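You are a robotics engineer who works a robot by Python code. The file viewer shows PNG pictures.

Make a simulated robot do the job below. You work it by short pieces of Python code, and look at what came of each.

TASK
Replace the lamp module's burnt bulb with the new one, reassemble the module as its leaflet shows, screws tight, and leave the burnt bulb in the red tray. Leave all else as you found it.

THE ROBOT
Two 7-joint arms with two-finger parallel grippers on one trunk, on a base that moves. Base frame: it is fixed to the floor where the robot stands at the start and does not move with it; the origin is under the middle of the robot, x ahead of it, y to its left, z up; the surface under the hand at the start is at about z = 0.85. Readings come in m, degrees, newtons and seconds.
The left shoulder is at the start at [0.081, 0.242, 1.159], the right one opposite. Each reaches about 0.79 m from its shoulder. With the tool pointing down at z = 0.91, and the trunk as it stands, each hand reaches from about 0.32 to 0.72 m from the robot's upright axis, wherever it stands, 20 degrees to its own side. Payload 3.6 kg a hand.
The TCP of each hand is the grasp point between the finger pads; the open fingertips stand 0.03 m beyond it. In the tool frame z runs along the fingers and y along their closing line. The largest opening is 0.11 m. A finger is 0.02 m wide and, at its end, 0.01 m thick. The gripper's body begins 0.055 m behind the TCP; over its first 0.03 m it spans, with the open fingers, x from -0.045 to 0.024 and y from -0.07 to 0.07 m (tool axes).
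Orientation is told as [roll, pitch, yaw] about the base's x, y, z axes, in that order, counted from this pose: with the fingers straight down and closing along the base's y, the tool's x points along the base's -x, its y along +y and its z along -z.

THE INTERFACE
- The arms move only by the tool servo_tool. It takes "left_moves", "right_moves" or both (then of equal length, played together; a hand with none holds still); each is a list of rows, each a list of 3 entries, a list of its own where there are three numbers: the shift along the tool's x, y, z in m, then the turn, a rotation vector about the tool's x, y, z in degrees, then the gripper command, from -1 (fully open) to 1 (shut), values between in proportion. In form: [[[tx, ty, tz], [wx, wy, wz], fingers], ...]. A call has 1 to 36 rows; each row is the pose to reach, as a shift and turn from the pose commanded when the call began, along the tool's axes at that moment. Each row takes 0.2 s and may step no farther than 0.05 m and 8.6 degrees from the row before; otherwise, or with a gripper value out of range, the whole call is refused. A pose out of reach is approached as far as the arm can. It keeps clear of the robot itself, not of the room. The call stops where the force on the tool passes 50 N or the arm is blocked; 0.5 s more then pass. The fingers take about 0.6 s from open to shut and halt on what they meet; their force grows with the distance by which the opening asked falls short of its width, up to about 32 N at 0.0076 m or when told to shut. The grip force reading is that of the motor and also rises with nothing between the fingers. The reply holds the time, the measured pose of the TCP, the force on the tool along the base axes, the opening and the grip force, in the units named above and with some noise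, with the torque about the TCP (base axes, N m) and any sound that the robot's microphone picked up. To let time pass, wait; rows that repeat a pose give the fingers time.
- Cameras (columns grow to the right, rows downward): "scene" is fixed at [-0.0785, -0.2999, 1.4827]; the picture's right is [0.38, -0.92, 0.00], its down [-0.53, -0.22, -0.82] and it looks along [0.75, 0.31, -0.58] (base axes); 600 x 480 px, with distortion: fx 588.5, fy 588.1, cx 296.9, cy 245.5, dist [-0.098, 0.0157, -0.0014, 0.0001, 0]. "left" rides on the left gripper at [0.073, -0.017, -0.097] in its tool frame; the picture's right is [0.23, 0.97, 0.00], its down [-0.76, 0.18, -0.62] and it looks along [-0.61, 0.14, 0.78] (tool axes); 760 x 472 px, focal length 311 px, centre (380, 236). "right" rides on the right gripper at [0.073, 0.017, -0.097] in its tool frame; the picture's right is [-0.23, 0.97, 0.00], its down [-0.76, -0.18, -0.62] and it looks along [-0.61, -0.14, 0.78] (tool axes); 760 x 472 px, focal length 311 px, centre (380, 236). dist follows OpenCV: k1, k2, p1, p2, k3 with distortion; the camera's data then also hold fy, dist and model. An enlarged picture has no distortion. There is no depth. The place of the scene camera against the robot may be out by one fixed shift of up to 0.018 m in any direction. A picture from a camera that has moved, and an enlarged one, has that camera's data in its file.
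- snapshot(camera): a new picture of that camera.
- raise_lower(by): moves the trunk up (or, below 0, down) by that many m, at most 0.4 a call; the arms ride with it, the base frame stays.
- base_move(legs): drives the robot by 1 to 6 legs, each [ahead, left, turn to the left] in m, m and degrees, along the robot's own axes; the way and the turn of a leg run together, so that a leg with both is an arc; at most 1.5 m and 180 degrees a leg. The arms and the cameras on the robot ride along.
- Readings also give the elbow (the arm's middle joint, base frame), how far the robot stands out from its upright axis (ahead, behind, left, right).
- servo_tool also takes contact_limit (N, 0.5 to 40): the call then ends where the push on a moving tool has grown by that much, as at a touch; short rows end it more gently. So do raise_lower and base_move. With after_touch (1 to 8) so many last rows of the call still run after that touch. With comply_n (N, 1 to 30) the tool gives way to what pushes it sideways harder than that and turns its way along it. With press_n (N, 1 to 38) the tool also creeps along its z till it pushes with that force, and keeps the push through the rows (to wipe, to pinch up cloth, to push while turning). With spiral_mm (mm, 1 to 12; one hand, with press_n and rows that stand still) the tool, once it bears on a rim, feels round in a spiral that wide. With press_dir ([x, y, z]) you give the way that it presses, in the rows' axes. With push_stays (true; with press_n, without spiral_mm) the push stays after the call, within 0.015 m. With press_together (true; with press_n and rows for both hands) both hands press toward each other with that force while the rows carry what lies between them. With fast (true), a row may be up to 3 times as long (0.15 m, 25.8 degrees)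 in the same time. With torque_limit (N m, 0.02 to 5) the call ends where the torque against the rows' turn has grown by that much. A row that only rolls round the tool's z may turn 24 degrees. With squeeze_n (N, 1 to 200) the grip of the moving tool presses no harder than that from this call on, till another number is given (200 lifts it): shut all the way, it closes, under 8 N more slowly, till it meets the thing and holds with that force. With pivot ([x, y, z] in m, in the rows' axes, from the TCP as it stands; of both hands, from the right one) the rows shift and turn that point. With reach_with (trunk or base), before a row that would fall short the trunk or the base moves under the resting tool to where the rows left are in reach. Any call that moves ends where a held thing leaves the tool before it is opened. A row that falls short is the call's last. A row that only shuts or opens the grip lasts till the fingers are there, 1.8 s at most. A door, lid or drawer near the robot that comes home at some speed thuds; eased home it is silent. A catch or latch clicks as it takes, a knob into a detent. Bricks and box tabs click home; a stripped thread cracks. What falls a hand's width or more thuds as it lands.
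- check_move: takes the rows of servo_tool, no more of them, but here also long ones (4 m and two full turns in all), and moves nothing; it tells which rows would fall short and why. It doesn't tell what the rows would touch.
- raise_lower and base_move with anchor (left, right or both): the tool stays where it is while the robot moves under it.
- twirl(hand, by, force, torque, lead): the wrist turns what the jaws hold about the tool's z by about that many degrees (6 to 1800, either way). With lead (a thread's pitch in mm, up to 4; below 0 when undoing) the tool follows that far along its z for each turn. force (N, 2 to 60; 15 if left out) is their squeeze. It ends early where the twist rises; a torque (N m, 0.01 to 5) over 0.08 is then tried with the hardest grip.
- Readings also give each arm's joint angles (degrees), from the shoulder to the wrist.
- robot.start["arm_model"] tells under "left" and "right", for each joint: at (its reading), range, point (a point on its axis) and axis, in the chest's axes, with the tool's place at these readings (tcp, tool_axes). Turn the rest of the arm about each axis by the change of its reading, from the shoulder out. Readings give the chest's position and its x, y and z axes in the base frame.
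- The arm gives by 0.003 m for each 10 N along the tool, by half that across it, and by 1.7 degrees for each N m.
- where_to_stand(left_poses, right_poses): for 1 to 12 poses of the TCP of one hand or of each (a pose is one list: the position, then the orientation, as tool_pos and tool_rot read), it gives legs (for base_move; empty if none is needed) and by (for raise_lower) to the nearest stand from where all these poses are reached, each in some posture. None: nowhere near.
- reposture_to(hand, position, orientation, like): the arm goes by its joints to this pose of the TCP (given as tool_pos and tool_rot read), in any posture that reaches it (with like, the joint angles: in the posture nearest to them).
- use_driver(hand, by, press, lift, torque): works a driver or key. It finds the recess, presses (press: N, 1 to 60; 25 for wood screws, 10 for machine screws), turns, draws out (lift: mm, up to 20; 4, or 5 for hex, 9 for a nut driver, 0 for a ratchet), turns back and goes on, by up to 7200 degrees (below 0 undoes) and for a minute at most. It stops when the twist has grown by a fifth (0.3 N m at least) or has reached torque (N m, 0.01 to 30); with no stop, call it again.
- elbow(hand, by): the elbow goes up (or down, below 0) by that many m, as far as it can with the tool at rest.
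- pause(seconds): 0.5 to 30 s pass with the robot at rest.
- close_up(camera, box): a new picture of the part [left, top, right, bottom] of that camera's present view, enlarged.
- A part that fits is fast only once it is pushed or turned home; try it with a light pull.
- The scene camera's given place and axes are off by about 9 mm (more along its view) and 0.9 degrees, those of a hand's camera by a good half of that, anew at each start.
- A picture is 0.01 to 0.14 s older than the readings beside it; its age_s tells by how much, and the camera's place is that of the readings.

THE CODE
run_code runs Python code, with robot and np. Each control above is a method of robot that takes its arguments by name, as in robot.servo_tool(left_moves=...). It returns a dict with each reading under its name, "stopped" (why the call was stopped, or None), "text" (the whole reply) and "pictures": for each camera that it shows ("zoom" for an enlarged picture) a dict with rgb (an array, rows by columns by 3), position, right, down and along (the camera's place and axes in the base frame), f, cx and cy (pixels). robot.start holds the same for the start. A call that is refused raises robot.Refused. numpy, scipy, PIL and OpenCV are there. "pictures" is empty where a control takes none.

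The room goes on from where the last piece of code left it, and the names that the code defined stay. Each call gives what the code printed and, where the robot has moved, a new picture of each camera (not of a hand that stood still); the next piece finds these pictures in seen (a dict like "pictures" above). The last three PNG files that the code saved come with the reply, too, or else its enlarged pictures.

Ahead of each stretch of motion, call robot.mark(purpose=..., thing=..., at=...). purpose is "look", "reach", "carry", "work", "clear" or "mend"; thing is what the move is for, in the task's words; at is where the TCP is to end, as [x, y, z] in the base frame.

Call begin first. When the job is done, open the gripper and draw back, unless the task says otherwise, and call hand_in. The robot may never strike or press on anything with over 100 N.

Request:
begin()

```text
The code runs in /workdir/runs/start0.
time: 0.0
left_tool_pos: [0.5427, 0.123, 1.1013]
left_tool_rot: [0.1, 0.0, 0.1]
left_ft_force: [-1.0, 0.3, 0.3]
left_torque: [-0.03, 0.0, -0.02]
left_finger_gap: 0.1102
left_grip_force: 0.0
left_joint angles: [114.7, 24.8, -88.1, 81.3, 145.8, -124.4, 101.3]
left_elbow: [0.3661, 0.3465, 1.2324]
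right_tool_pos: [0.3351, -0.2411, 1.1045]
right_tool_rot: [0.1, 0.1, 0.0]
right_ft_force: [0.0, 0.7, 0.6]
right_torque: [0.01, -0.01, -0.01]
right_finger_gap: 0.1105
right_grip_force: 0.1
right_joint angles: [112.2, 61.2, -71.9, 134.3, -114.5, 134.2, -152.2]
right_elbow: [0.2475, -0.5, 1.2055]
trunk travel left (down, up): [-0.275, 0.488]
robot x, y, heading: [0.0033, 0.0002, -0.1]
stands out: [0.597, 0.27, 0.412, 0.569]
chest position: [0.0628, 0.0, 1.162]
chest axes: [[0.9852, 0.0, -0.1713], [0.0, 1.0, 0.0001], [0.1713, -0.0001, 0.9852]]
at 0 s; pictures: scene, right, left
```

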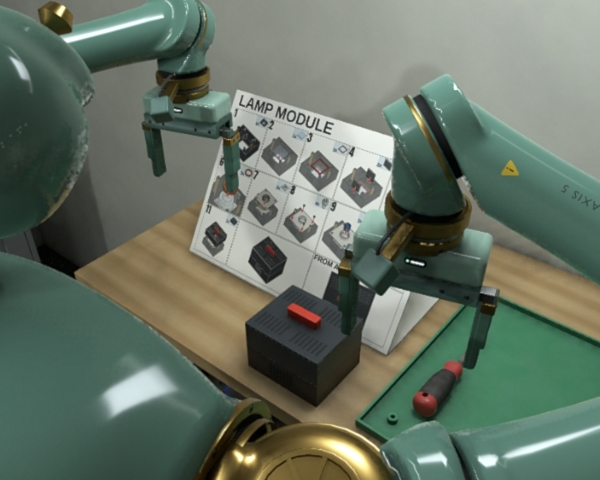

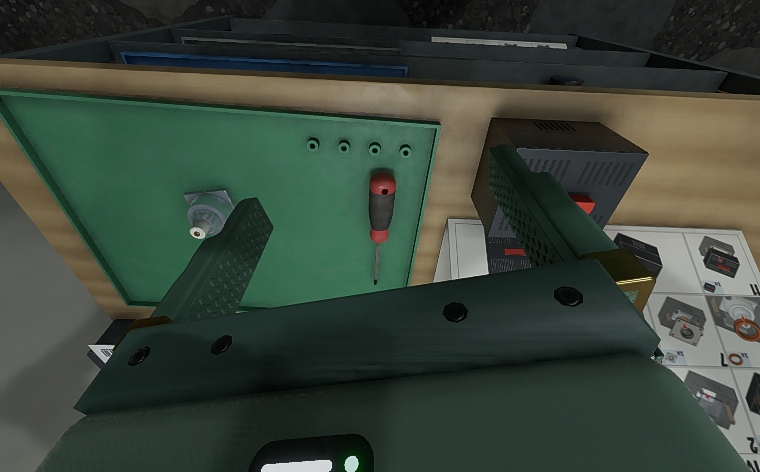

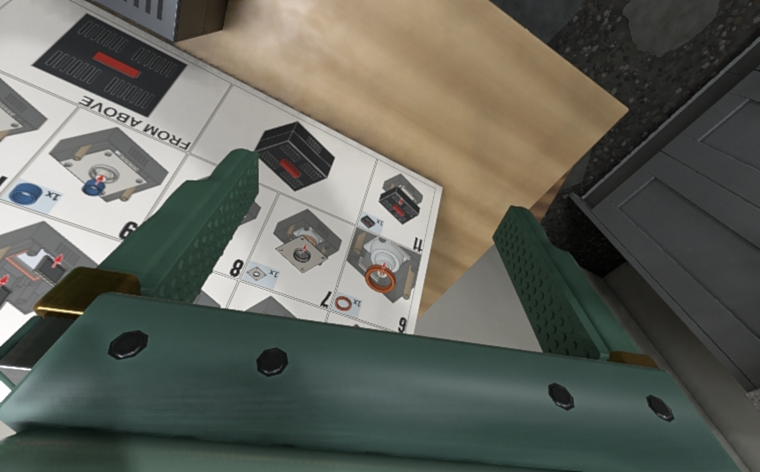

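```python
from PIL import Image
print(robot.start.keys())
for k,v in robot.start['pictures'].items():
    print(k,{a:b for a,b in v.items() if a!='rgb'})
print(robot.start['arm_model'])
r=robot.close_up(camera='scene',box=[190,80,420,300])
print(r.keys())
r=robot.close_up(camera='scene',box=[200,90,320,200])
r=robot.close_up(camera='scene',box=[290,130,410,250])
```

```text
dict_keys(['stopped', 'text', 'time', 'left_tool_pos', 'left_tool_rot', 'left_ft_force', 'left_torque', 'left_finger_gap', 'left_grip_force', 'left_joint angles', 'left_elbow', 'right_tool_pos', 'right_tool_rot', 'right_ft_force', 'right_torque', 'right_finger_gap', 'right_grip_force', 'right_joint angles', 'right_elbow', 'trunk travel left (down, up)', 'robot x, y, heading', 'stands out', 'chest position', 'chest axes', 'pictures', 'arm_model'])
scene {'position': array([-0.0785, -0.2999,  1.4827]), 'right': array([ 0.3836, -0.9235,  0.    ]), 'down': array([-0.5321, -0.221 , -0.8173]), 'along': array([ 0.7548,  0.3135, -0.5762]), 'f': 588.5, 'cx': 296.9, 'cy': 245.5, 'fy': 588.1, 'dist': array([-0.098 ,  0.0157, -0.0014,  0.0001,  0.    ]), 'model': 'radial', 'age_s': 0.029}
right {'position': array([ 0.2604, -0.2233,  1.203 ]), 'right': array([ 2.269e-01,  9.739e-01, -8.000e-04]), 'down': array([ 0.7612, -0.1768,  0.624 ]), 'along': array([ 0.6076, -0.1422, -0.7814]), 'f': 311.3, 'cx': 380.0, 'cy': 236.0, 'age_s': 0.025}
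left {'position': array([0.4691, 0.106 , 1.199 ]), 'right': array([-0.2295,  0.9733, -0.0011]), 'down': array([0.7612, 0.1801, 0.623 ]), 'along': array([ 0.6065,  0.1421, -0.7822]), 'f': 311.3, 'cx': 380.0, 'cy': 236.0, 'age_s': 0.042}
{'left': {'at': [114.7, 24.84, -88.08, 81.27, 145.76, -124.43, 101.31], 'range': [[-66.0, 170.0], [-23.0, 147.0], [-147.0, 147.0], [2.0, 144.0], [-164.0, 164.0], [-164.0, 164.0], [-172.0, 172.0]], 'point': [[0.0193, 0.1738, 0.0002], [0.0193, 0.2418, 0.0002], [0.0965, 0.2811, 0.0357], [0.2872, 0.3464, 0.1246], [0.3543, 0.2858, 0.1587], [0.4499, 0.1227, 0.2099], [0.4593, 0.1227, 0.1557]], 'axis': [[0.0, -1.0, 0.0001], [-0.4184, 0.0001, 0.9083], [-0.8243, -0.42, -0.3797], [0.4309, -0.0304, -0.9019], [-0.4881, 0.8327, -0.2613], [-0.9224, 0.169, 0.3473], [-0.1712, 0.0, 0.9852]], 'slides': [False, False, False, False, False, False, False], 'tcp': [0.4824, 0.1227, 0.0227], 'tool_axes': [[-0.9852, -0.0011, -0.1712], [-0.0011, 1.0, -0.0002], [0.1712, 0.0, -0.9852]]}, 'right': {'at': [112.23, 61.21, -71.88, 134.31, -114.55, 134.25, -152.19], 'range': [[-66.0, 170.0], [-23.0, 147.0], [-147.0, 147.0], [2.0, 144.0], [-164.0, 164.0], [-164.0, 164.0], [-172.0, 172.0]], 'point': [[0.0193, -0.1736, 0.0002], [0.0193, -0.2416, 0.0002], [0.061, -0.3236, 0.0173], [0.1774, -0.5017, 0.0748], [0.2144, -0.424, 0.1189], [0.2449, -0.24, 0.1785], [0.2543, -0.24, 0.1243]], 'axis': [[0.0, -1.0, 0.0001], [0.3789, -0.0001, -0.9254], [0.4457, -0.8763, 0.1826], [-0.6123, -0.1497, 0.7763], [0.1558, 0.9398, 0.3042], [-0.3123, 0.7659, -0.562], [0.1713, -0.0001, -0.9852]], 'slides': [False, False, False, False, False, False, False], 'tcp': [0.2774, -0.24, -0.0087], 'tool_axes': [[-0.9852, 0.0001, -0.1713], [0.0001, 1.0, 0.0], [0.1713, -0.0001, -0.9852]]}}
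dict_keys(['stopped', 'text', '2.15 times; it has an f, cx and cy of its own', 'pictures'])
at 0 s; pictures: 002_zoom.png, 003_zoom.png, 004_zoom.png
```

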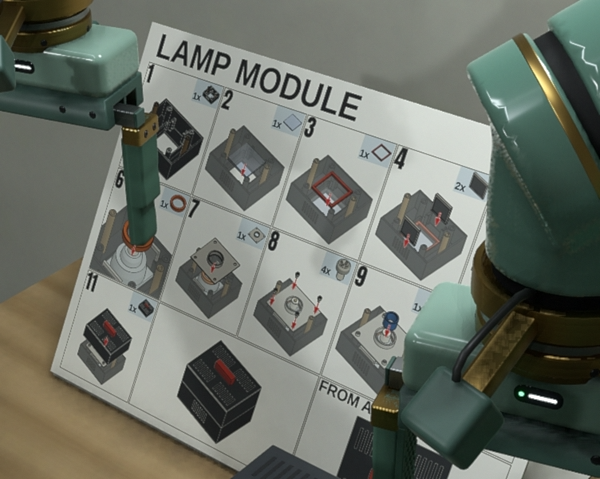

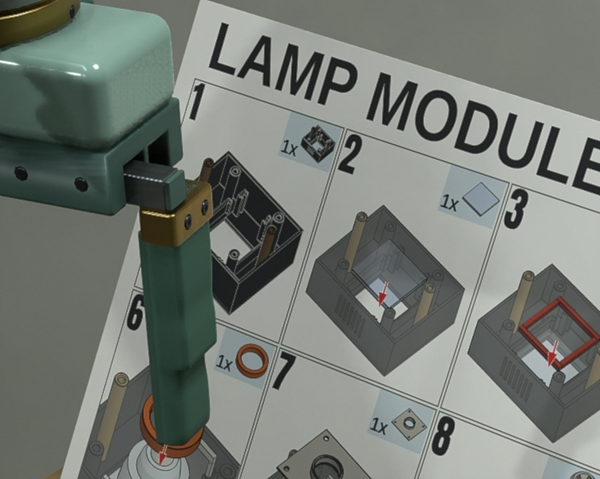

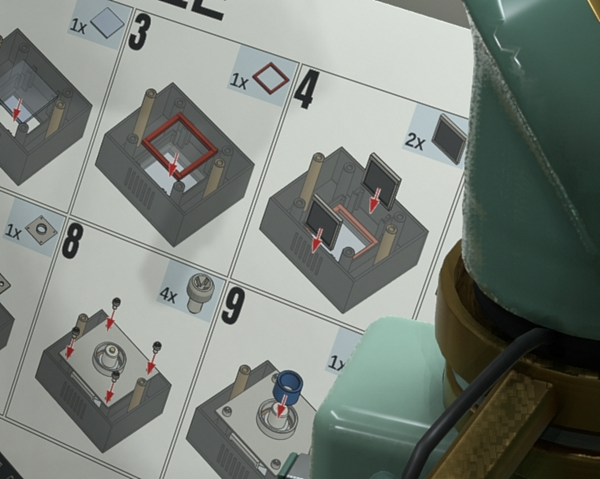

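```python
r=robot.close_up(camera='scene',box=[195,160,295,260])
r=robot.close_up(camera='scene',box=[270,180,370,280])
r=robot.close_up(camera='left',box=[220,100,460,340])
```

```text
at 0 s; pictures: 005_zoom.png, 006_zoom.png, 007_zoom.png
```

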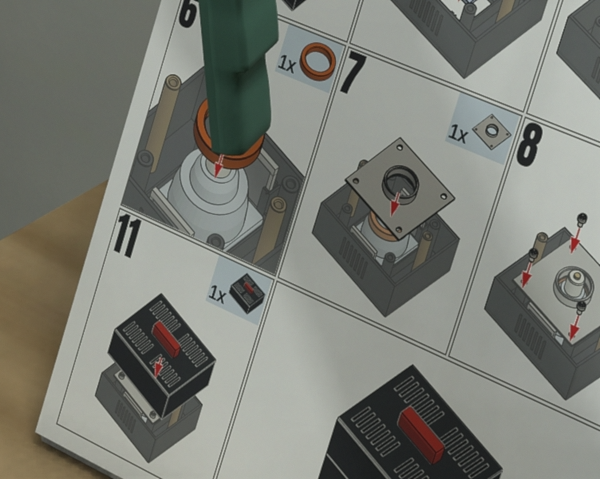

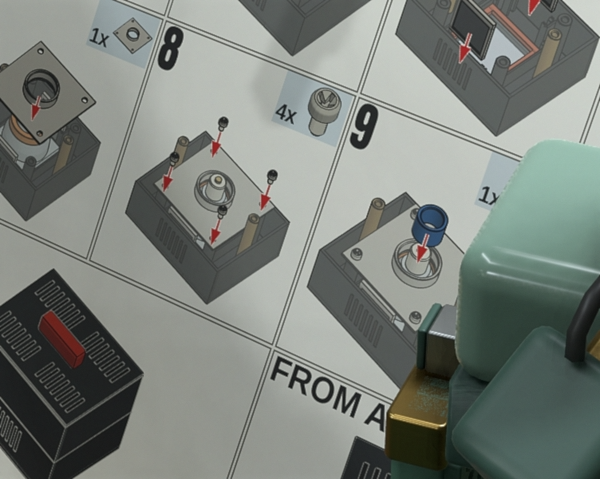

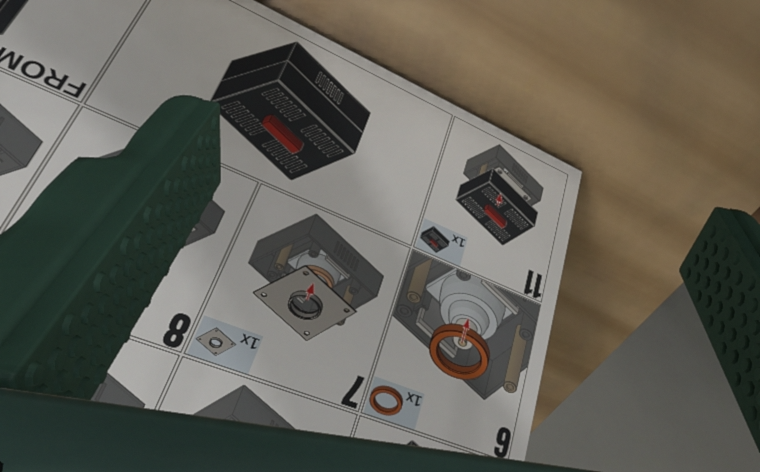

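```python
r=robot.close_up(camera='left',box=[0,0,240,330])
r=robot.close_up(camera='right',box=[130,110,450,330])
r=robot.close_up(camera='right',box=[440,90,760,400])
```

```text
at 0 s; pictures: 008_zoom.png, 009_zoom.png, 010_zoom.png
```

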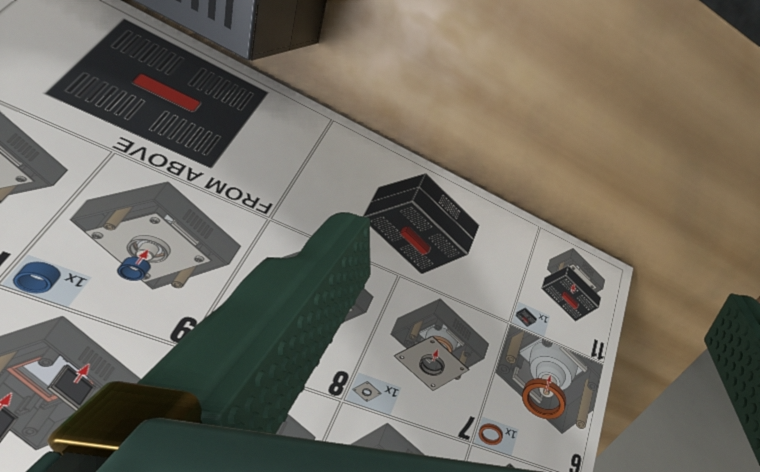

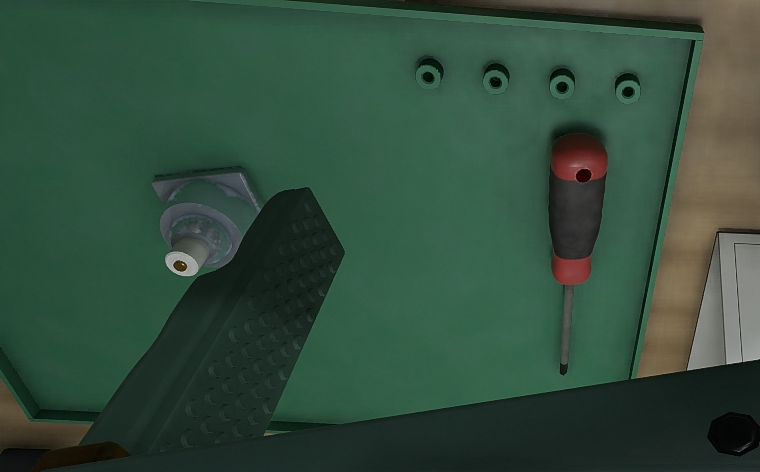

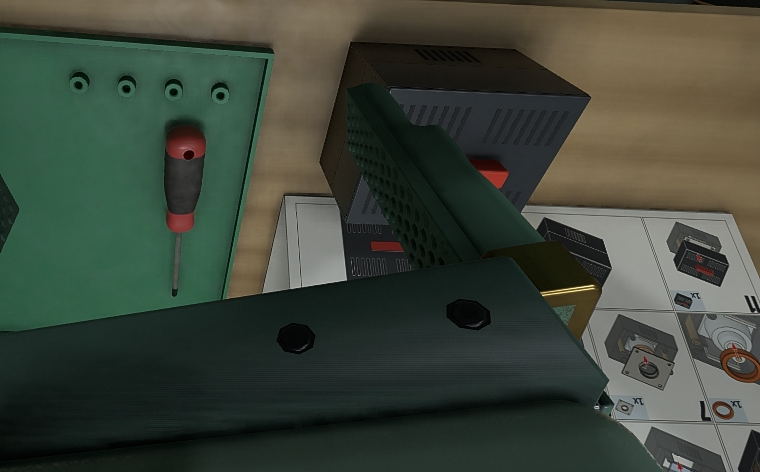

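```python
import cv2
from scipy.spatial.transform import Rotation as Ro
def ray(p,u,v):
    f=p['f']; fy=p.get('fy',f)
    x=(u-p['cx'])/f; y=(v-p['cy'])/fy
    if p.get('dist') is not None and np.any(p['dist']):
        K=np.array([[f,0,p['cx']],[0,fy,p['cy']],[0,0,1.]])
        q=cv2.undistortPoints(np.array([[[u,v]]],float),K,np.array(p['dist'],float))[0,0]
        x,y=q
    d=np.array(p['along'])+x*np.array(p['right'])+y*np.array(p['down'])
    return np.array(p['position'],float),d/np.linalg.norm(d)
def atz(p,u,v,z):
    o,d=ray(p,u,v); return o+d*(z-o[2])/d[2]
def proj(p,X):
    d=np.array(X,float)-p['position']
    z=d@p['along']; x=d@p['right']/z; y=d@p['down']/z
    if p.get('dist') is not None and np.any(p['dist']):
        k1,k2,p1,p2,k3=p['dist']; r2=x*x+y*y
        s=1+k1*r2+k2*r2*r2+k3*r2**3
        x,y=x*s+2*p1*x*y+p2*(r2+2*x*x),y*s+p1*(r2+2*y*y)+2*p2*x*y
    return np.array([p['cx']+p['f']*x,p['cy']+p.get('fy',p['f'])*y])
def tri(obs):
    A=np.zeros((3,3));b=np.zeros(3);rs=[]
    for p,u,v in obs:
        o,d=ray(p,u,v);M=np.eye(3)-np.outer(d,d);A+=M;b+=M@o;rs.append((o,M))
    X=np.linalg.solve(A,b)
    return X,[float(np.linalg.norm(M@(X-o))) for o,M in rs]
np.set_printoptions(precision=4,suppress=True)
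S0=robot.start['pictures']
sc,rc,lc=S0['scene'],S0['right'],S0['left']
print('module top corners (scene,right)')
print(tri([(sc,246,322),(rc,648,153)]))
print(tri([(sc,318,364),(rc,517,149)]))
print('bottom',tri([(sc,318,406),(rc,491,118)]))
print('tray corner',tri([(sc,356,421),(rc,441,124)]))
print('stand',tri([(sc,393,417),(rc,405,152)]))
for n,(u,v) in dict(bulb=(207,212),stand1=(313,145),stand4=(405,152),drv_end=(383,170),drv_tip=(375,285),tr1=(441,124),tr2=(0,90),tr3=(128,305),tblL=(760,96),tblR=(0,60),dark=(110,335)).items():
    print(n,atz(rc,u,v,0.85))
for n,(u,v) in dict(tblc=(75,274),leafL=(190,252),leafR=(387,355),trfar=(495,293)).items():
    print(n,atz(sc,u,v,0.85))
r=robot.close_up(camera='right',box=[60,280,200,400])
r=robot.close_up(camera='scene',box=[230,270,400,420])
r=robot.close_up(camera='scene',box=[350,280,600,480])
```

```text
module top corners (scene,right)
(array([ 0.4242, -0.0202,  0.9507]), [0.004802020624555817, 0.004802020624555843])
(array([ 0.3869, -0.1358,  0.9594]), [0.0019005160946498419, 0.0019005160946498282])
bottom (array([ 0.3853, -0.1374,  0.8852]), [0.0009721539709422491, 0.0009721539709423129])
tray corner (array([ 0.3788, -0.1888,  0.8883]), [0.0005696814298412133, 0.0005696814298411985])
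stand (array([ 0.3985, -0.2297,  0.8921]), [0.001185745207071481, 0.0011857452070714145])
bulb [ 0.4404 -0.5085  0.85  ]
stand1 [ 0.3836 -0.3332  0.85  ]
stand4 [ 0.4166 -0.2294  0.85  ]
drv_end [ 0.4336 -0.2601  0.85  ]
drv_tip [ 0.6344 -0.3192  0.85  ]
tr1 [ 0.3931 -0.1839  0.85  ]
tr2 [ 0.2517 -0.6339  0.85  ]
tr3 [ 0.586  -0.7562  0.85  ]
tblL [0.4405 0.1507 0.85  ]
tblR [ 0.2293 -0.6068  0.85  ]
dark [ 0.6562 -0.8557  0.85  ]
tblc [0.5185 0.3732 0.85  ]
leafL [0.6554 0.2183 0.85  ]
leafR [ 0.541  -0.1873  0.85  ]
trfar [ 0.7497 -0.3188  0.85  ]
at 0 s; pictures: 011_zoom.png, 012_zoom.png, 013_zoom.png
```

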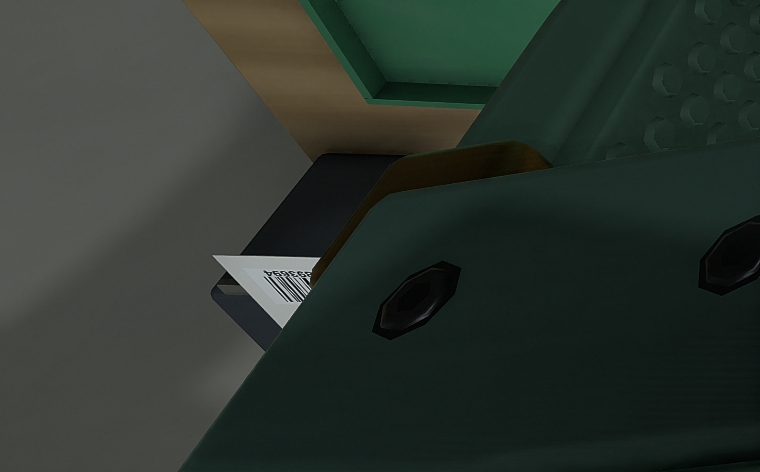

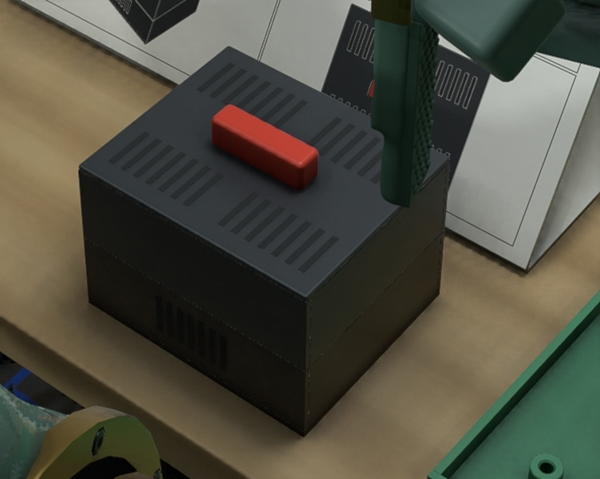

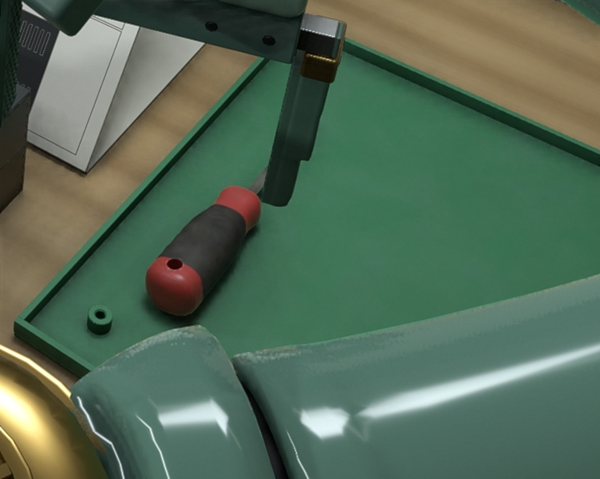

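```python
R0=np.diag([-1.,1.,-1.])
def Rt(rpy): return Ro.from_euler('xyz',rpy,degrees=True).as_matrix()@R0
def rpy_of(R): return Ro.from_matrix(R@R0.T).as_euler('xyz',degrees=True)
ST=dict(robot.start)
def tp(h,s=None):
    s=s or ST
    return np.array(s[h+'_tool_pos'],float),Rt(s[h+'_tool_rot'])
def zoom(cam,box):
    return robot.close_up(camera=cam,box=[int(b) for b in box])['pictures']['zoom']
def draw(p,pts,name,col=(255,255,0)):
    im=np.ascontiguousarray(p['rgb']).copy()
    for X in pts:
        u,v=proj(p,X)
        cv2.drawMarker(im,(int(round(u)),int(round(v))),col,cv2.MARKER_CROSS,7,1)
    Image.fromarray(im).save(name)
def tipcorners(h,s=None):
    s=s or ST
    P,R=tp(h,s); g=s[h+'_finger_gap']/2
    return [P+R@np.array([x,sg*(g+t),0.03]) for sg in(-1,1) for t in (0,0.01) for x in(-.01,.01)]
z1=zoom('scene',[130,110,260,214]); draw(z1,tipcorners('left'),'a.png')
z2=zoom('scene',[325,260,495,396]); draw(z2,tipcorners('right'),'b.png')
draw(rc,tipcorners('right'),'c.png')
print({a:b for a,b in z1.items() if a!='rgb'})
```

```text
{'position': array([-0.0785, -0.2999,  1.4827]), 'right': array([ 0.3836, -0.9235,  0.    ]), 'down': array([-0.5321, -0.221 , -0.8173]), 'along': array([ 0.7548,  0.3135, -0.5762]), 'f': 2666.8, 'cx': 766.6, 'cy': 621.5, 'age_s': 0.029}
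at 0 s; pictures: a.png, b.png, c.png
```

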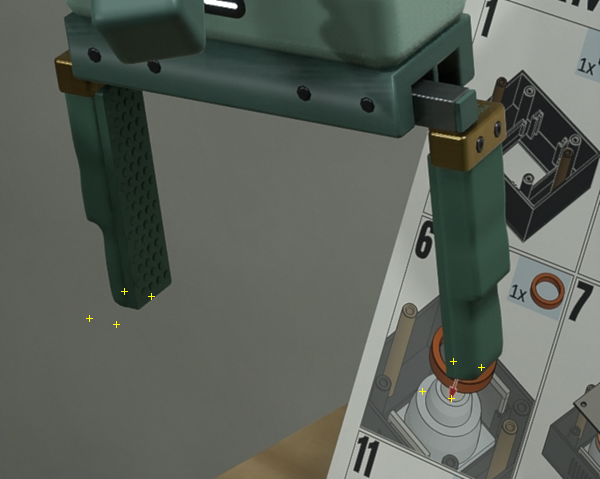

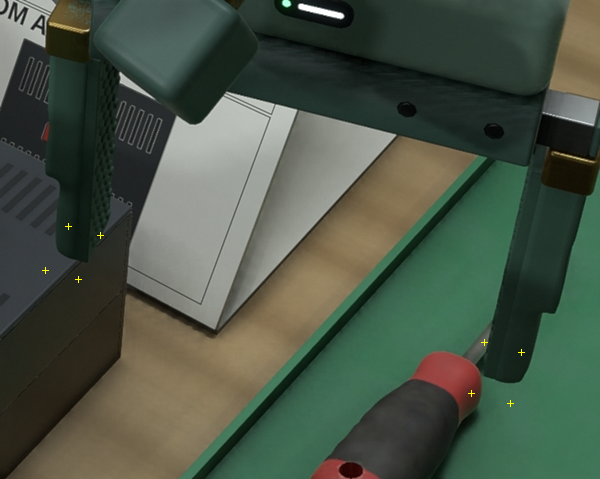

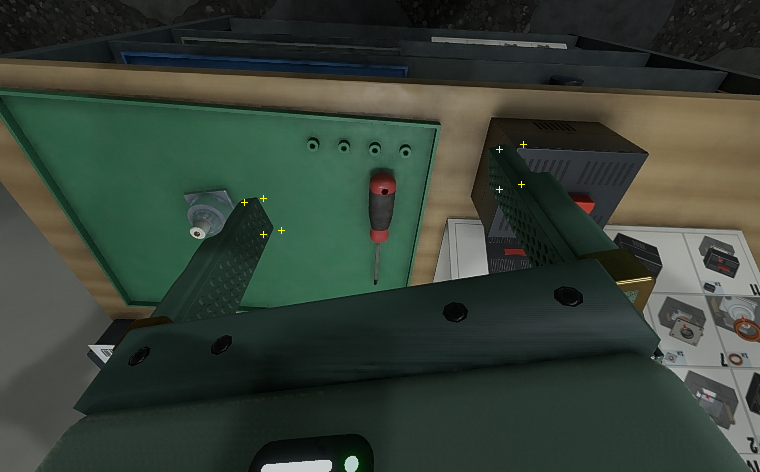

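```python
def grid(p,name,step=50,gain=1.0):
    im=np.clip(p['rgb'].astype(float)*gain,0,255).astype(np.uint8).copy()
    Image.fromarray(im).save(name)
# pictures kept with the tool pose they were taken at
PICS={}
def keep(name,cam,p,s=None):
    s=s or ST
    q=dict(p); q['cam']=cam
    if cam!='scene': q['P'],q['R']=tp(cam,s)
    PICS[name]=q; return q
def big(cam,box,nx=1,ny=1,name=None):
    return keep(name,cam,zoom(cam,box))
for c in ('scene','left','right'): keep('s0_'+c,c,S0[c])
print('leaf bottom left',tri([(sc,190,252),(lc,443,187)]))
print('leaf bottom right',tri([(sc,387,355),(rc,447,219)]))
print('leaf 7 label',tri([(sc,254,173),(lc,367,299)]))
a=big('right',[440,100,660,237],name='s0_r_mod')
b=big('right',[290,115,460,220],name='s0_r_st')
c=big('right',[160,160,300,247],name='s0_r_bulb')
grid(a,'a.png',gain=1.6);grid(b,'b.png',gain=1.6);grid(c,'c.png',gain=1.6)
d=big('scene',[235,280,385,400],name='s0_s_mod')
e=big('scene',[340,340,490,460],name='s0_s_drv')
f_=big('left',[200,120,560,344],name='s0_l_fing')
for h in('left','right'):
    P,R=tp(h); p=S0[h]
    print(h,R.T@(p['position']-P),R.T@p['right'],R.T@p['down'],R.T@p['along'])
```

```text
leaf bottom left (array([0.646 , 0.2213, 0.8542]), [0.007865044978104833, 0.007865044978104944])
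leaf bottom right (array([ 0.4828, -0.1966,  0.9088]), [0.0012552942013534488, 0.0012552942013533686])
leaf 7 label (array([0.7758, 0.1521, 0.9552]), [0.015126108323985135, 0.015126108323985279])
left [ 0.0736 -0.0167 -0.0977] [0.2278 0.9737 0.0028] [-0.7615  0.1799 -0.6227] [-0.6067  0.1397  0.7824]
right [ 0.0749  0.018  -0.0983] [-0.2269  0.9739  0.0021] [-0.7601 -0.1757 -0.6256] [-0.609  -0.1436  0.7801]
at 0 s; pictures: a.png, b.png, c.png
```

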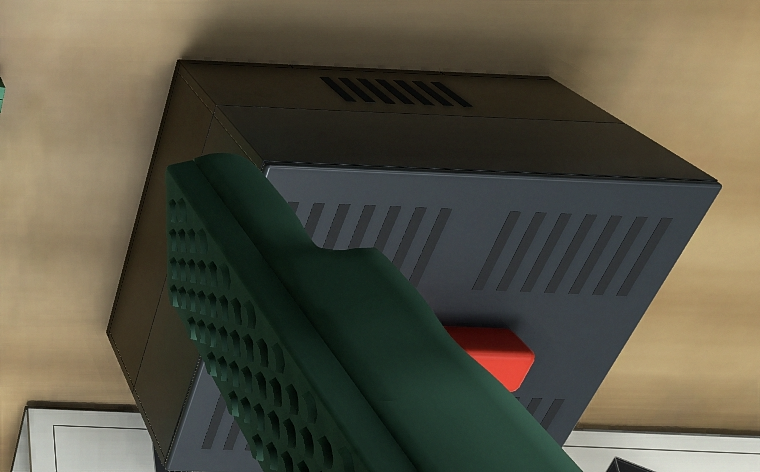

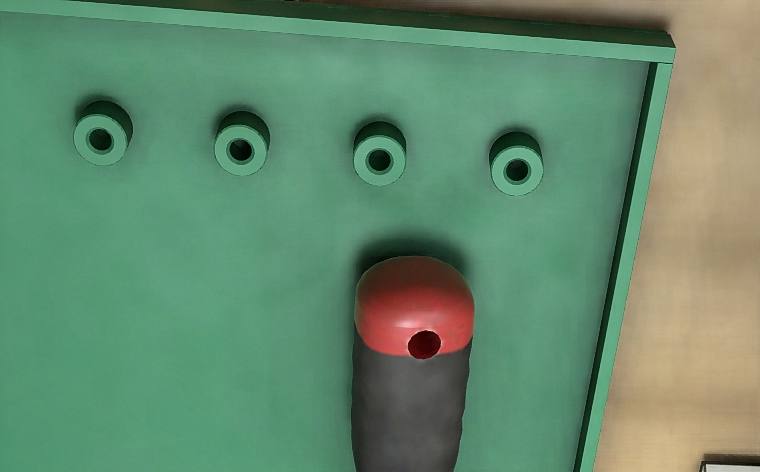

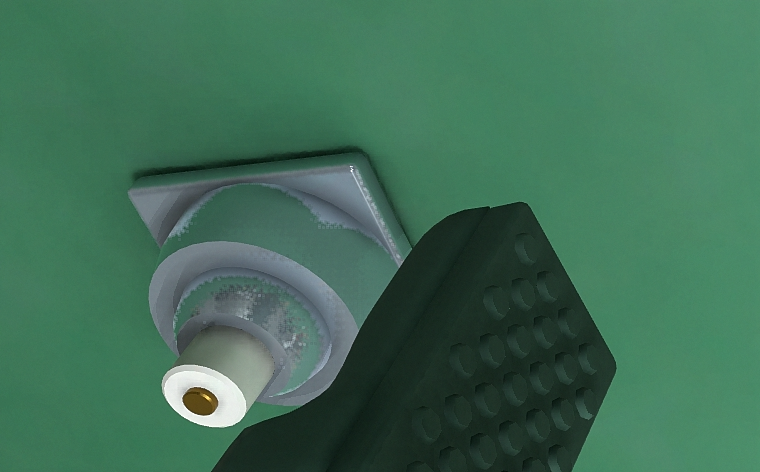

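```python
for i in range(4):
    r=robot.snapshot(camera='right')
    p=r['pictures']['right']
    print({k:v for k,v in r.items() if k!='pictures'},p['position'],p['along'],p['right'])
r=robot.check_move(right_moves=[[[0,0,0],[0,0,0],-1]])
print(r)
r=robot.check_move(right_moves=[[[-0.12,0.148,0.05],[0,0,106],-1]])
print(r)
```

```text
{'stopped': None, 'text': 'taken', 'taken': ''} [ 0.2604 -0.2233  1.203 ] [ 0.6076 -0.1422 -0.7814] [ 0.2269  0.9739 -0.0008]
{'stopped': None, 'text': 'taken', 'taken': ''} [ 0.2604 -0.2233  1.203 ] [ 0.6076 -0.1422 -0.7814] [ 0.2269  0.9739 -0.0008]
{'stopped': None, 'text': 'taken', 'taken': ''} [ 0.2604 -0.2233  1.203 ] [ 0.6076 -0.1422 -0.7814] [ 0.2269  0.9739 -0.0008]
{'stopped': None, 'text': 'taken', 'taken': ''} [ 0.2604 -0.2233  1.203 ] [ 0.6076 -0.1422 -0.7814] [ 0.2269  0.9739 -0.0008]
{'stopped': None, 'text': 'every row is in reach', 'every row is in reach': '', 'pictures': {}}
{'stopped': None, 'text': 'every row is in reach', 'every row is in reach': '', 'pictures': {}}
at 0 s; pictures: scene
```

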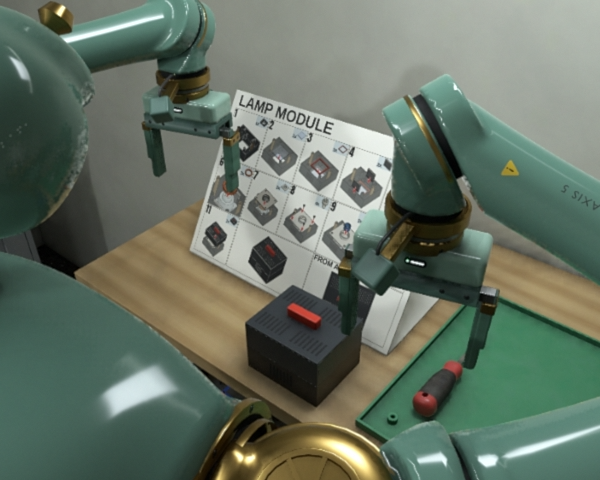

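```python
from scipy.optimize import least_squares
from scipy.spatial.transform import Slerp
def mount(h):
    a=np.radians(13)*(1 if h=='right' else -1); t=np.radians(38.5)
    e=np.array([np.cos(a),np.sin(a),0]); rt=np.array([-np.sin(a),np.cos(a),0])
    al=-np.sin(t)*e+np.array([0,0,np.cos(t)]); dn=np.cross(al,rt)
    return 0.075*e+np.array([0,0,-0.097]),np.stack([rt,dn,al],1)
def camR(p):
    M=np.stack([p['right'],p['down'],p['along']],1); U,_,V=np.linalg.svd(M); return U@V
def tool_from_cam(h,p):
    c,M=mount(h); R=camR(p)@M.T
    return np.array(p['position'])-R@c,R
for h in('left','right'):
    P,R=tool_from_cam(h,S0[h]); print(h,P,rpy_of(R))
CAL={c:np.zeros(6) for c in('scene','left','right')}   # shift (cam axes), turn (cam axes)
def cor(p,cal=None):
    x=(cal or CAL)[p['cam']]; M=camR(p); M2=M@Ro.from_rotvec(x[3:]).as_matrix()
    q=dict(p); q['position']=p['position']+M@x[:3]; q['right'],q['down'],q['along']=M2.T
    return q
def keep(name,cam,p):
    q=dict(p); q['cam']=cam
    if cam!='scene': q['P'],q['R']=tool_from_cam(cam,p)
    PICS[name]=q; return q
for k in list(PICS): keep(k,PICS[k]['cam'],PICS[k])
big('scene',[130,110,260,214],name='s0_s_lf'); big('scene',[325,260,495,396],name='s0_s_rf')
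grid(PICS['s0_s_mod'],'a.png',gain=1.5);grid(PICS['s0_s_drv'],'b.png',gain=1.3);grid(PICS['s0_l_fing'],'c.png',gain=1.6)
```

```text
left [0.5422 0.1231 1.102 ] [-0.0527 -0.0474  0.2653]
right [ 0.3336 -0.2404  1.1061] [-0.0697 -0.0958 -0.114 ]
at 0 s; pictures: a.png, b.png, c.png
```

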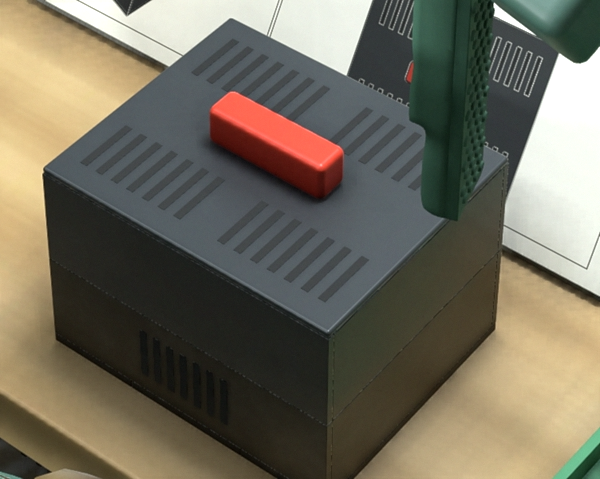

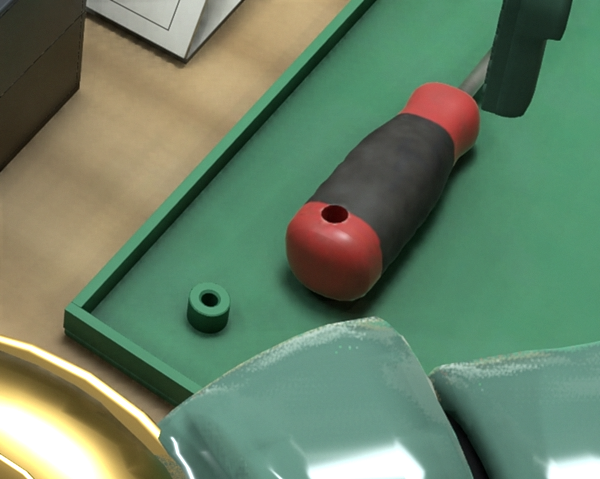

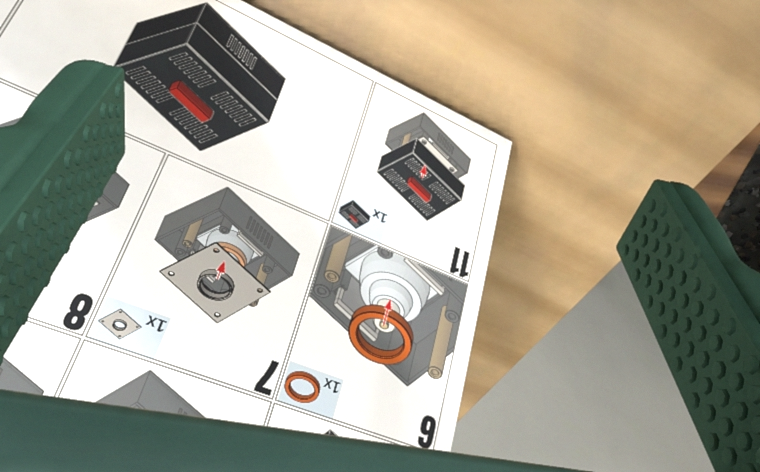

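```python
OBS=[]   # (pic, point, u, v, sigma)
FING=[]  # (pic, P, R, gap, sx, sy, u, v, sigma)
SAMEZ=[]; SAMEXY=[]; KNOWNZ={}
def ob(pic,sig=1.5,**kw):
    for k,(u,v) in kw.items(): OBS.append((pic,k,u,v,sig))
def ba(verbose=True,posesig=(0.0004,0.001)):
    global PTS,CAL,FPAR
    names=sorted({o[1] for o in OBS}); cams=['scene','left','right']
    X0=[]
    for n in names:
        oo=[(cor(PICS[o[0]]),o[2],o[3]) for o in OBS if o[1]==n]
        if len({tuple(o[0]['position'].round(3)) for o in oo})>1: X0.append(tri(oo)[0])
        else: X0.append(atz(*oo[0],0.88))
    keys=sorted({tuple(PICS[o[0]]['position']) for o in OBS if PICS[o[0]]['cam']!='scene'})
    ki={k:i for i,k in enumerate(keys)}; ni={n:i for i,n in enumerate(names)}
    x0=np.concatenate([CAL[c] for c in cams]+[[0.009,0.03]]+X0+[np.zeros(6*len(keys))])
    def res(x,detail=False):
        cal={c:x[6*i:6*i+6] for i,c in enumerate(cams)}; w,zt=x[18:20]
        X=x[20:20+3*len(names)].reshape(-1,3); D=x[20+3*len(names):].reshape(-1,6)
        r=[];cache={};det=[]
        def cp(n,noise):
            if (n,noise) not in cache:
                p=PICS[n]; c=dict(cal)
                if noise and p['cam']!='scene': c[p['cam']]=cal[p['cam']]+D[ki[tuple(p['position'])]]
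                cache[n,noise]=cor(p,c)
            return cache[n,noise]
        for pic,n,u,v,s in OBS:
            e=proj(cp(pic,True),X[ni[n]])-(u,v); r+=list(e/s); det.append((pic,n,e))
        for pic,P,R,g,sx,sy,u,v,s in FING:
            e=proj(cp(pic,False),P+R@np.array([sx*w,sy*g/2,zt]))-(u,v); r+=list(e/s); det.append((pic,('f',sx,sy),e))
        for grp in SAMEZ:
            grp=[g for g in grp if g in ni]
            for g in grp[1:]: r.append((X[ni[g],2]-X[ni[grp[0]],2])/0.0003)
        for a,b in SAMEXY: r+=list((X[ni[a],:2]-X[ni[b],:2])/0.0003)
        for a,(z,s) in KNOWNZ.items(): r.append((X[ni[a],2]-z)/s)
        r+=list(cal['scene'][:3]/0.012)+list(cal['scene'][3:]/0.012)
        for c in('left','right'): r+=list(cal[c][:3]/0.004)+list(cal[c][3:]/0.007)
        r+=[(w-0.009)/0.001,(zt-0.03)/0.001]
        r+=list((D[:,:3]/posesig[0]).ravel())+list((D[:,3:]/posesig[1]).ravel())
        return det if detail else np.array(r)
    s=least_squares(res,x0,x_scale=0.001,loss='soft_l1',f_scale=2)
    x=s.x; CAL={c:x[6*i:6*i+6].copy() for i,c in enumerate(cams)}; FPAR=x[18:20]
    PTS={n:x[20+3*i:23+3*i].copy() for i,n in enumerate(names)}
    sd=np.sqrt(np.diag(np.linalg.pinv(s.jac.T@s.jac)))
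    if verbose:
        print('cost',s.cost,'n',len(s.fun)-len(x),'finger',FPAR)
        for i,c in enumerate(cams): print(c,CAL[c][:3]*1e3,np.degrees(CAL[c][3:]),'sd',(sd[6*i:6*i+3]*1e3).round(2),np.degrees(sd[6*i+3:6*i+6]).round(2))
        for i,n in enumerate(names): print(n,PTS[n],(sd[20+3*i:23+3*i]*1e3).round(1))
        for pic,n,e in res(x,True):
            if np.linalg.norm(e)>3: print('  big',pic,n,e.round(1))
        print('pose noise',np.abs(x[20+3*len(names):].reshape(-1,6)).max(0))
PR,RR=PICS['s0_right']['P'],PICS['s0_right']['R']; PL,RL=PICS['s0_left']['P'],PICS['s0_left']['R']
FING+=[('s0_r_mod',PR,RR,.11,1,1,167,165,3),('s0_r_mod',PR,RR,.11,-1,1,170,305,3),('s0_r_bulb',PR,RR,.11,1,-1,526,202,4),('s0_r_bulb',PR,RR,.11,-1,-1,617,368,4),
 ('s0_l_fing',PL,RL,.11,1,-1,123,68,2),('s0_l_fing',PL,RL,.11,-1,-1,125,144,2),('s0_l_fing',PL,RL,.11,1,1,655,180,2),('s0_l_fing',PL,RL,.11,-1,1,617,247,2),
 ('s0_s_lf',PL,RL,.11,1,1,139,309,3),('s0_s_lf',PL,RL,.11,-1,1,171,285,3),('s0_s_mod',PR,RR,.11,1,1,458,220,3),('s0_s_mod',PR,RR,.11,-1,1,484,172,4),('s0_s_drv',PR,RR,.11,1,-1,480,110,4)]
ob('s0_r_mod',m_tFL=(721,184),m_tFR=(266,165),m_bFR=(178,60),m_bFL=(549,77),m_bBR=(107,333),m_tBR=(166,467))
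ob('s0_s_mod',m_tFL=(43,172),m_tFR=(330,335),m_bFL=(56,340),m_bBR=(495,328),m_tBR=(508,154),m_tBL=(232,18))
ob('s0_r_st',st1=(517,170),st2=(379,160),st3=(241,150),st4=(100,140),trFL=(675,48),dhole=(424,344))
ob('s0_s_drv',st1=(209,298),trFL=(65,309),dhole=(335,213))
ob('s0_l_fing',lfBL=(512,142)); ob('s0_scene',1.0,lfBL=(190,252))
SAMEZ+=[['m_tFL','m_tFR','m_tBR','m_tBL'],['m_bFR','m_bFL','m_bBR'],['st1','st2','st3','st4']]
SAMEXY+=[('m_tFL','m_bFL'),('m_tFR','m_bFR'),('m_tBR','m_bBR')]
ba()
```

```text
cost 18.71946015144873 n 44 finger [0.0094 0.0298]
scene [ 2.9132  0.4761 -2.5002] [-0.3063 -0.6425  0.1825] sd [2.72 3.53 3.25] [0.27 0.21 0.16]
left [-2.2884 -3.4517  8.2409] [ 0.0183 -0.1817 -0.3687] sd [0.97 1.12 0.94] [0.38 0.34 0.25]
right [ 3.49    0.3777 -3.6451] [-0.2084  0.2377 -0.0604] sd [0.68 0.89 0.91] [0.23 0.22 0.15]
dhole [ 0.4459 -0.2557  0.8865] [2.5 1.  4.3]
lfBL [0.6423 0.2221 0.8508] [4.3 3.2 6. ]
m_bBR [ 0.4991 -0.1502  0.8519] [3.  0.7 4.4]
m_bFL [ 0.4321 -0.0044  0.852 ] [2.5 1.8 4.4]
m_bFR [ 0.3994 -0.1232  0.852 ] [2.  0.9 4.4]
m_tBL [ 0.533  -0.032   0.9356] [3.2 1.4 3.3]
m_tBR [ 0.4991 -0.1502  0.9357] [3.  0.7 3.3]
m_tFL [ 0.4321 -0.0045  0.9356] [2.4 1.8 3.3]
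m_tFR [ 0.3994 -0.1232  0.9356] [2.  0.9 3.3]
st1 [ 0.4131 -0.2234  0.865 ] [2.1 0.8 4.3]
st2 [ 0.4025 -0.2577  0.865 ] [1.9 1.1 4.3]
st3 [ 0.3919 -0.2916  0.865 ] [1.8 1.4 4.3]
st4 [ 0.3813 -0.3258  0.865 ] [1.7 1.8 4.3]
trFL [ 0.3912 -0.1801  0.8638] [1.9 0.7 4.2]
  big s0_s_mod m_tBR [-0.7  4.1]
  big s0_r_mod ('f', 1, 1) [1.  4.9]
  big s0_r_mod ('f', -1, 1) [-0.7 -7.6]
  big s0_l_fing ('f', -1, -1) [-0.3  6. ]
  big s0_s_drv ('f', 1, -1) [-1.5 -3.1]
pose noise [0.0001 0.0001 0.     0.0002 0.0002 0.    ]
at 0 s; pictures: none, as the robot has not moved
```

```python
CUR={h:(PICS['s0_'+h]['P'].copy(),PICS['s0_'+h]['R'].copy()) for h in('left','right')}
GR={'left':-1.,'right':-1.}
LOG=[]
def gcmd(gap): return float(np.clip(1-2*gap/0.11,-1,1))
def D(yaw): return Rt([0,0,yaw])
def path(P0,R0_,g0,wps,v=0.04,w=7.5,n=None,rnd=0.025,gspan=(0,1)):
    """wps: list of (P,R,g); rounded corners, eased ends -> list of (P,R,g)"""
    Ps=[np.array(P0,float)];Rs=[R0_];gs=[g0]
    for P,R,g in wps:
        Ps.append(Ps[-1] if P is None else np.array(P,float)); Rs.append(Rs[-1] if R is None else R); gs.append(gs[-1] if g is None else g)
    L=[max(np.linalg.norm(Ps[i+1]-Ps[i])/v,np.degrees(Ro.from_matrix(Rs[i].T@Rs[i+1]).magnitude())/w,1e-3) for i in range(len(wps))]
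    T=np.concatenate([[0],np.cumsum(L)]); Ps=np.array(Ps)
    sl=Slerp(T,Ro.from_matrix(np.array(Rs)))
    def pos(t):
        for i in range(1,len(T)-1):
            d=min(rnd/v,L[i-1]/2,L[i]/2)
            if abs(t-T[i])<d:
                s=(t-T[i]+d)/(2*d); a=Ps[i]+(Ps[i-1]-Ps[i])*d/L[i-1]; b=Ps[i]+(Ps[i+1]-Ps[i])*d/L[i]
                return (1-s)**2*a+2*s*(1-s)*Ps[i]+s*s*b
        return np.array([np.interp(t,T,Ps[:,k]) for k in range(3)])
    N=n or int(np.ceil(T[-1]+(1.2 if T[-1]>1 else 0.6)))
    sp=np.ones(N)
    if N>=3: sp[0]=0.55; sp[-1]=0.35
    if N>=5: sp[-2]=0.8
    ts=np.minimum(np.cumsum(sp)/sp.sum()*T[-1],T[-1])
    return [(pos(t),sl(t).as_matrix(),float(np.interp(t,T,gs))) for t in ts]
def torows(h,seq):
    P0,Ra=CUR[h]
    return [[[float(a) for a in Ra.T@(P-P0)],[float(a) for a in Ro.from_matrix(Ra.T@R).as_rotvec(degrees=True)],float(np.clip(g,-1,1))] for P,R,g in seq]
def upd(r,hs=('left','right'),show=True):
    global LAST
    LAST=r; LOG.append(r['text'])
    for k,v in r.items():
        if k!='pictures': ST[k]=v
    for h in('left','right'):
        p=r['pictures'].get(h) or robot.snapshot(camera=h)['pictures'][h]
        CUR[h]=tool_from_cam(h,p)
        if show and h in hs: print(h,'t',r.get('time'),'pos',CUR[h][0],'rpy',rpy_of(CUR[h][1]).round(1),'read',r.get(h+'_tool_pos'),'F',r.get(h+'_ft_force'),'T',r.get(h+'_torque'),'gap',r.get(h+'_finger_gap'),'gf',r.get(h+'_grip_force'),'j',r.get(h+'_joint angles'))
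    if r['stopped']: print('STOPPED:',r['stopped'])
    std=('time','left_','right_','trunk','robot x','stands','chest')
    ex=[l for l in r['text'].split('\n') if not l.startswith(std)]
    if ex: print('  >>',ex)
    return r
def run(h,seq,show=True,**kw):
    r=robot.servo_tool(**{h+'_moves':torows(h,seq)},**kw); GR[h]=seq[-1][2]
    return upd(r,(h,),show)
def go(h,wps,v=0.04,w=7.5,n=None,rnd=0.025,show=True,**kw):
    return run(h,path(*CUR[h],GR[h],wps,v,w,n,rnd),show,**kw)
def chk(h,wps,**k):
    return robot.check_move(**{h+'_moves':torows(h,path(*CUR[h],GR[h],wps,**k))})['text']
def mark(p,t,at): robot.mark(purpose=p,thing=t,at=[round(float(a),4) for a in at])
q=cor(PICS['s0_s_mod'])
print([atz(q,u,v,0.9500) for u,v in [(231,91),(210,110),(343,150),(324,168)]])
YAW=-15.3
tgt=[0.466,-0.077,1.015]
print(chk('right',[(tgt,D(YAW-90),gcmd(0.05))]))
mark('reach','cover of the lamp module',tgt)
r=go('right',[(tgt,D(YAW-90),gcmd(0.05))])
print(r['text'])
```

```text
[array([ 0.48  , -0.0546,  0.95  ]), array([ 0.4681, -0.0519,  0.95  ]), array([ 0.4666, -0.1016,  0.95  ]), array([ 0.4559, -0.0989,  0.95  ])]
every row is in reach
right t 4.7 pos [ 0.4651 -0.0765  1.013 ] rpy [  -0.1    0.  -105.3] read [0.4653, -0.0776, 1.0139] F [0.2, 0.2, 1.0] T [0.01, 0.01, -0.01] gap 0.0503 gf 0.2 j [93.3, 24.2, -73.7, 102.9, -141.0, 131.8, -45.6]
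  >> ["right joints allow a turn about the tool's z of: [230.0, -140.0]"]
time: 4.7
left_tool_pos: [0.5428, 0.123, 1.1013]
left_tool_rot: [0.1, 0.1, 0.1]
left_ft_force: [0.2, -0.1, 0.0]
left_torque: [-0.01, -0.02, -0.01]
left_finger_gap: 0.1102
left_grip_force: 0.0
left_joint angles: [114.7, 24.8, -88.1, 81.2, 145.8, -124.4, 101.3]
left_elbow: [0.3661, 0.3465, 1.2324]
right_tool_pos: [0.4653, -0.0776, 1.0139]
right_tool_rot: [-0.1, 0.1, -105.2]
right_ft_force: [0.2, 0.2, 1.0]
right_torque: [0.01, 0.01, -0.01]
right_finger_gap: 0.0503
right_grip_force: 0.2
right_joint angles: [93.3, 24.2, -73.7, 102.9, -141.0, 131.8, -45.6]
right_elbow: [0.3767, -0.3432, 1.1327]
right joints allow a turn about the tool's z of: [230.0, -140.0]
trunk travel left (down, up): [-0.275, 0.488]
robot x, y, heading: [0.0033, 0.0002, -0.1]
stands out: [0.597, 0.27, 0.412, 0.409]
chest position: [0.063, 0.0001, 1.1619]
chest axes: [[0.9852, 0.0, -0.1715], [0.0, 1.0, 0.0], [0.1715, 0.0, 0.9852]]
at 5 s; pictures: scene, right
```

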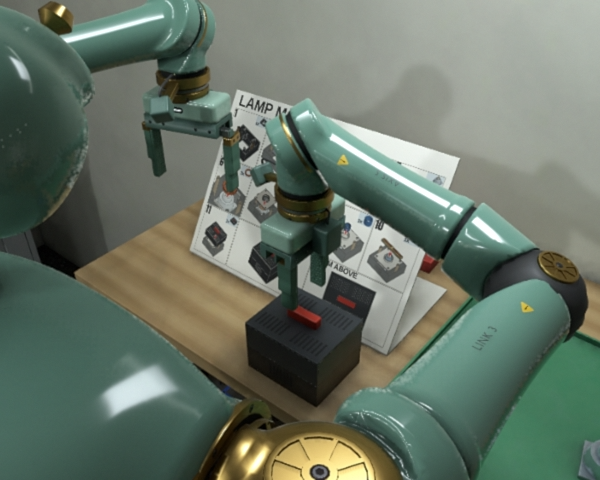

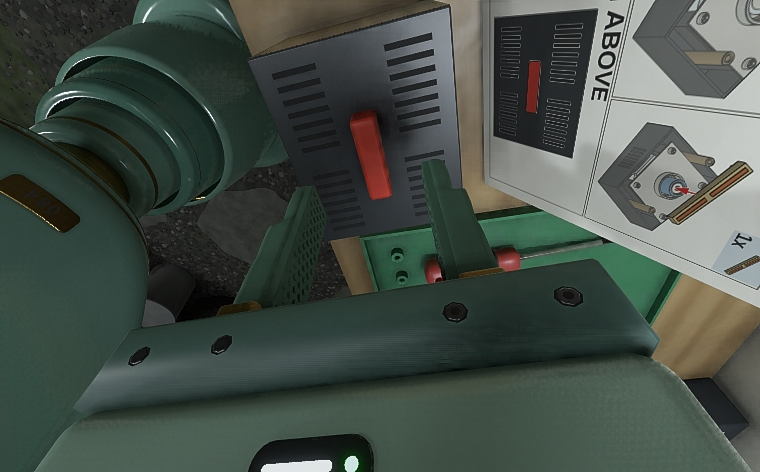

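```python
keep('p1_right','right',seen['right']); keep('p1_scene','scene',seen['scene'])
a=big('right',[590,100,760,290],name='p1_r_leaf')
b=big('scene',[350,205,460,293],name='p1_s_leaf')
c=big('right',[220,0,600,250],name='p1_r_mod')
d=big('right',[330,205,470,292],name='p1_r_st')
grid(a,'a.png',gain=1.3);grid(b,'b.png',gain=1.3);grid(c,'c.png',gain=1.4)
```

```text
at 5 s; pictures: a.png, b.png, c.png
```

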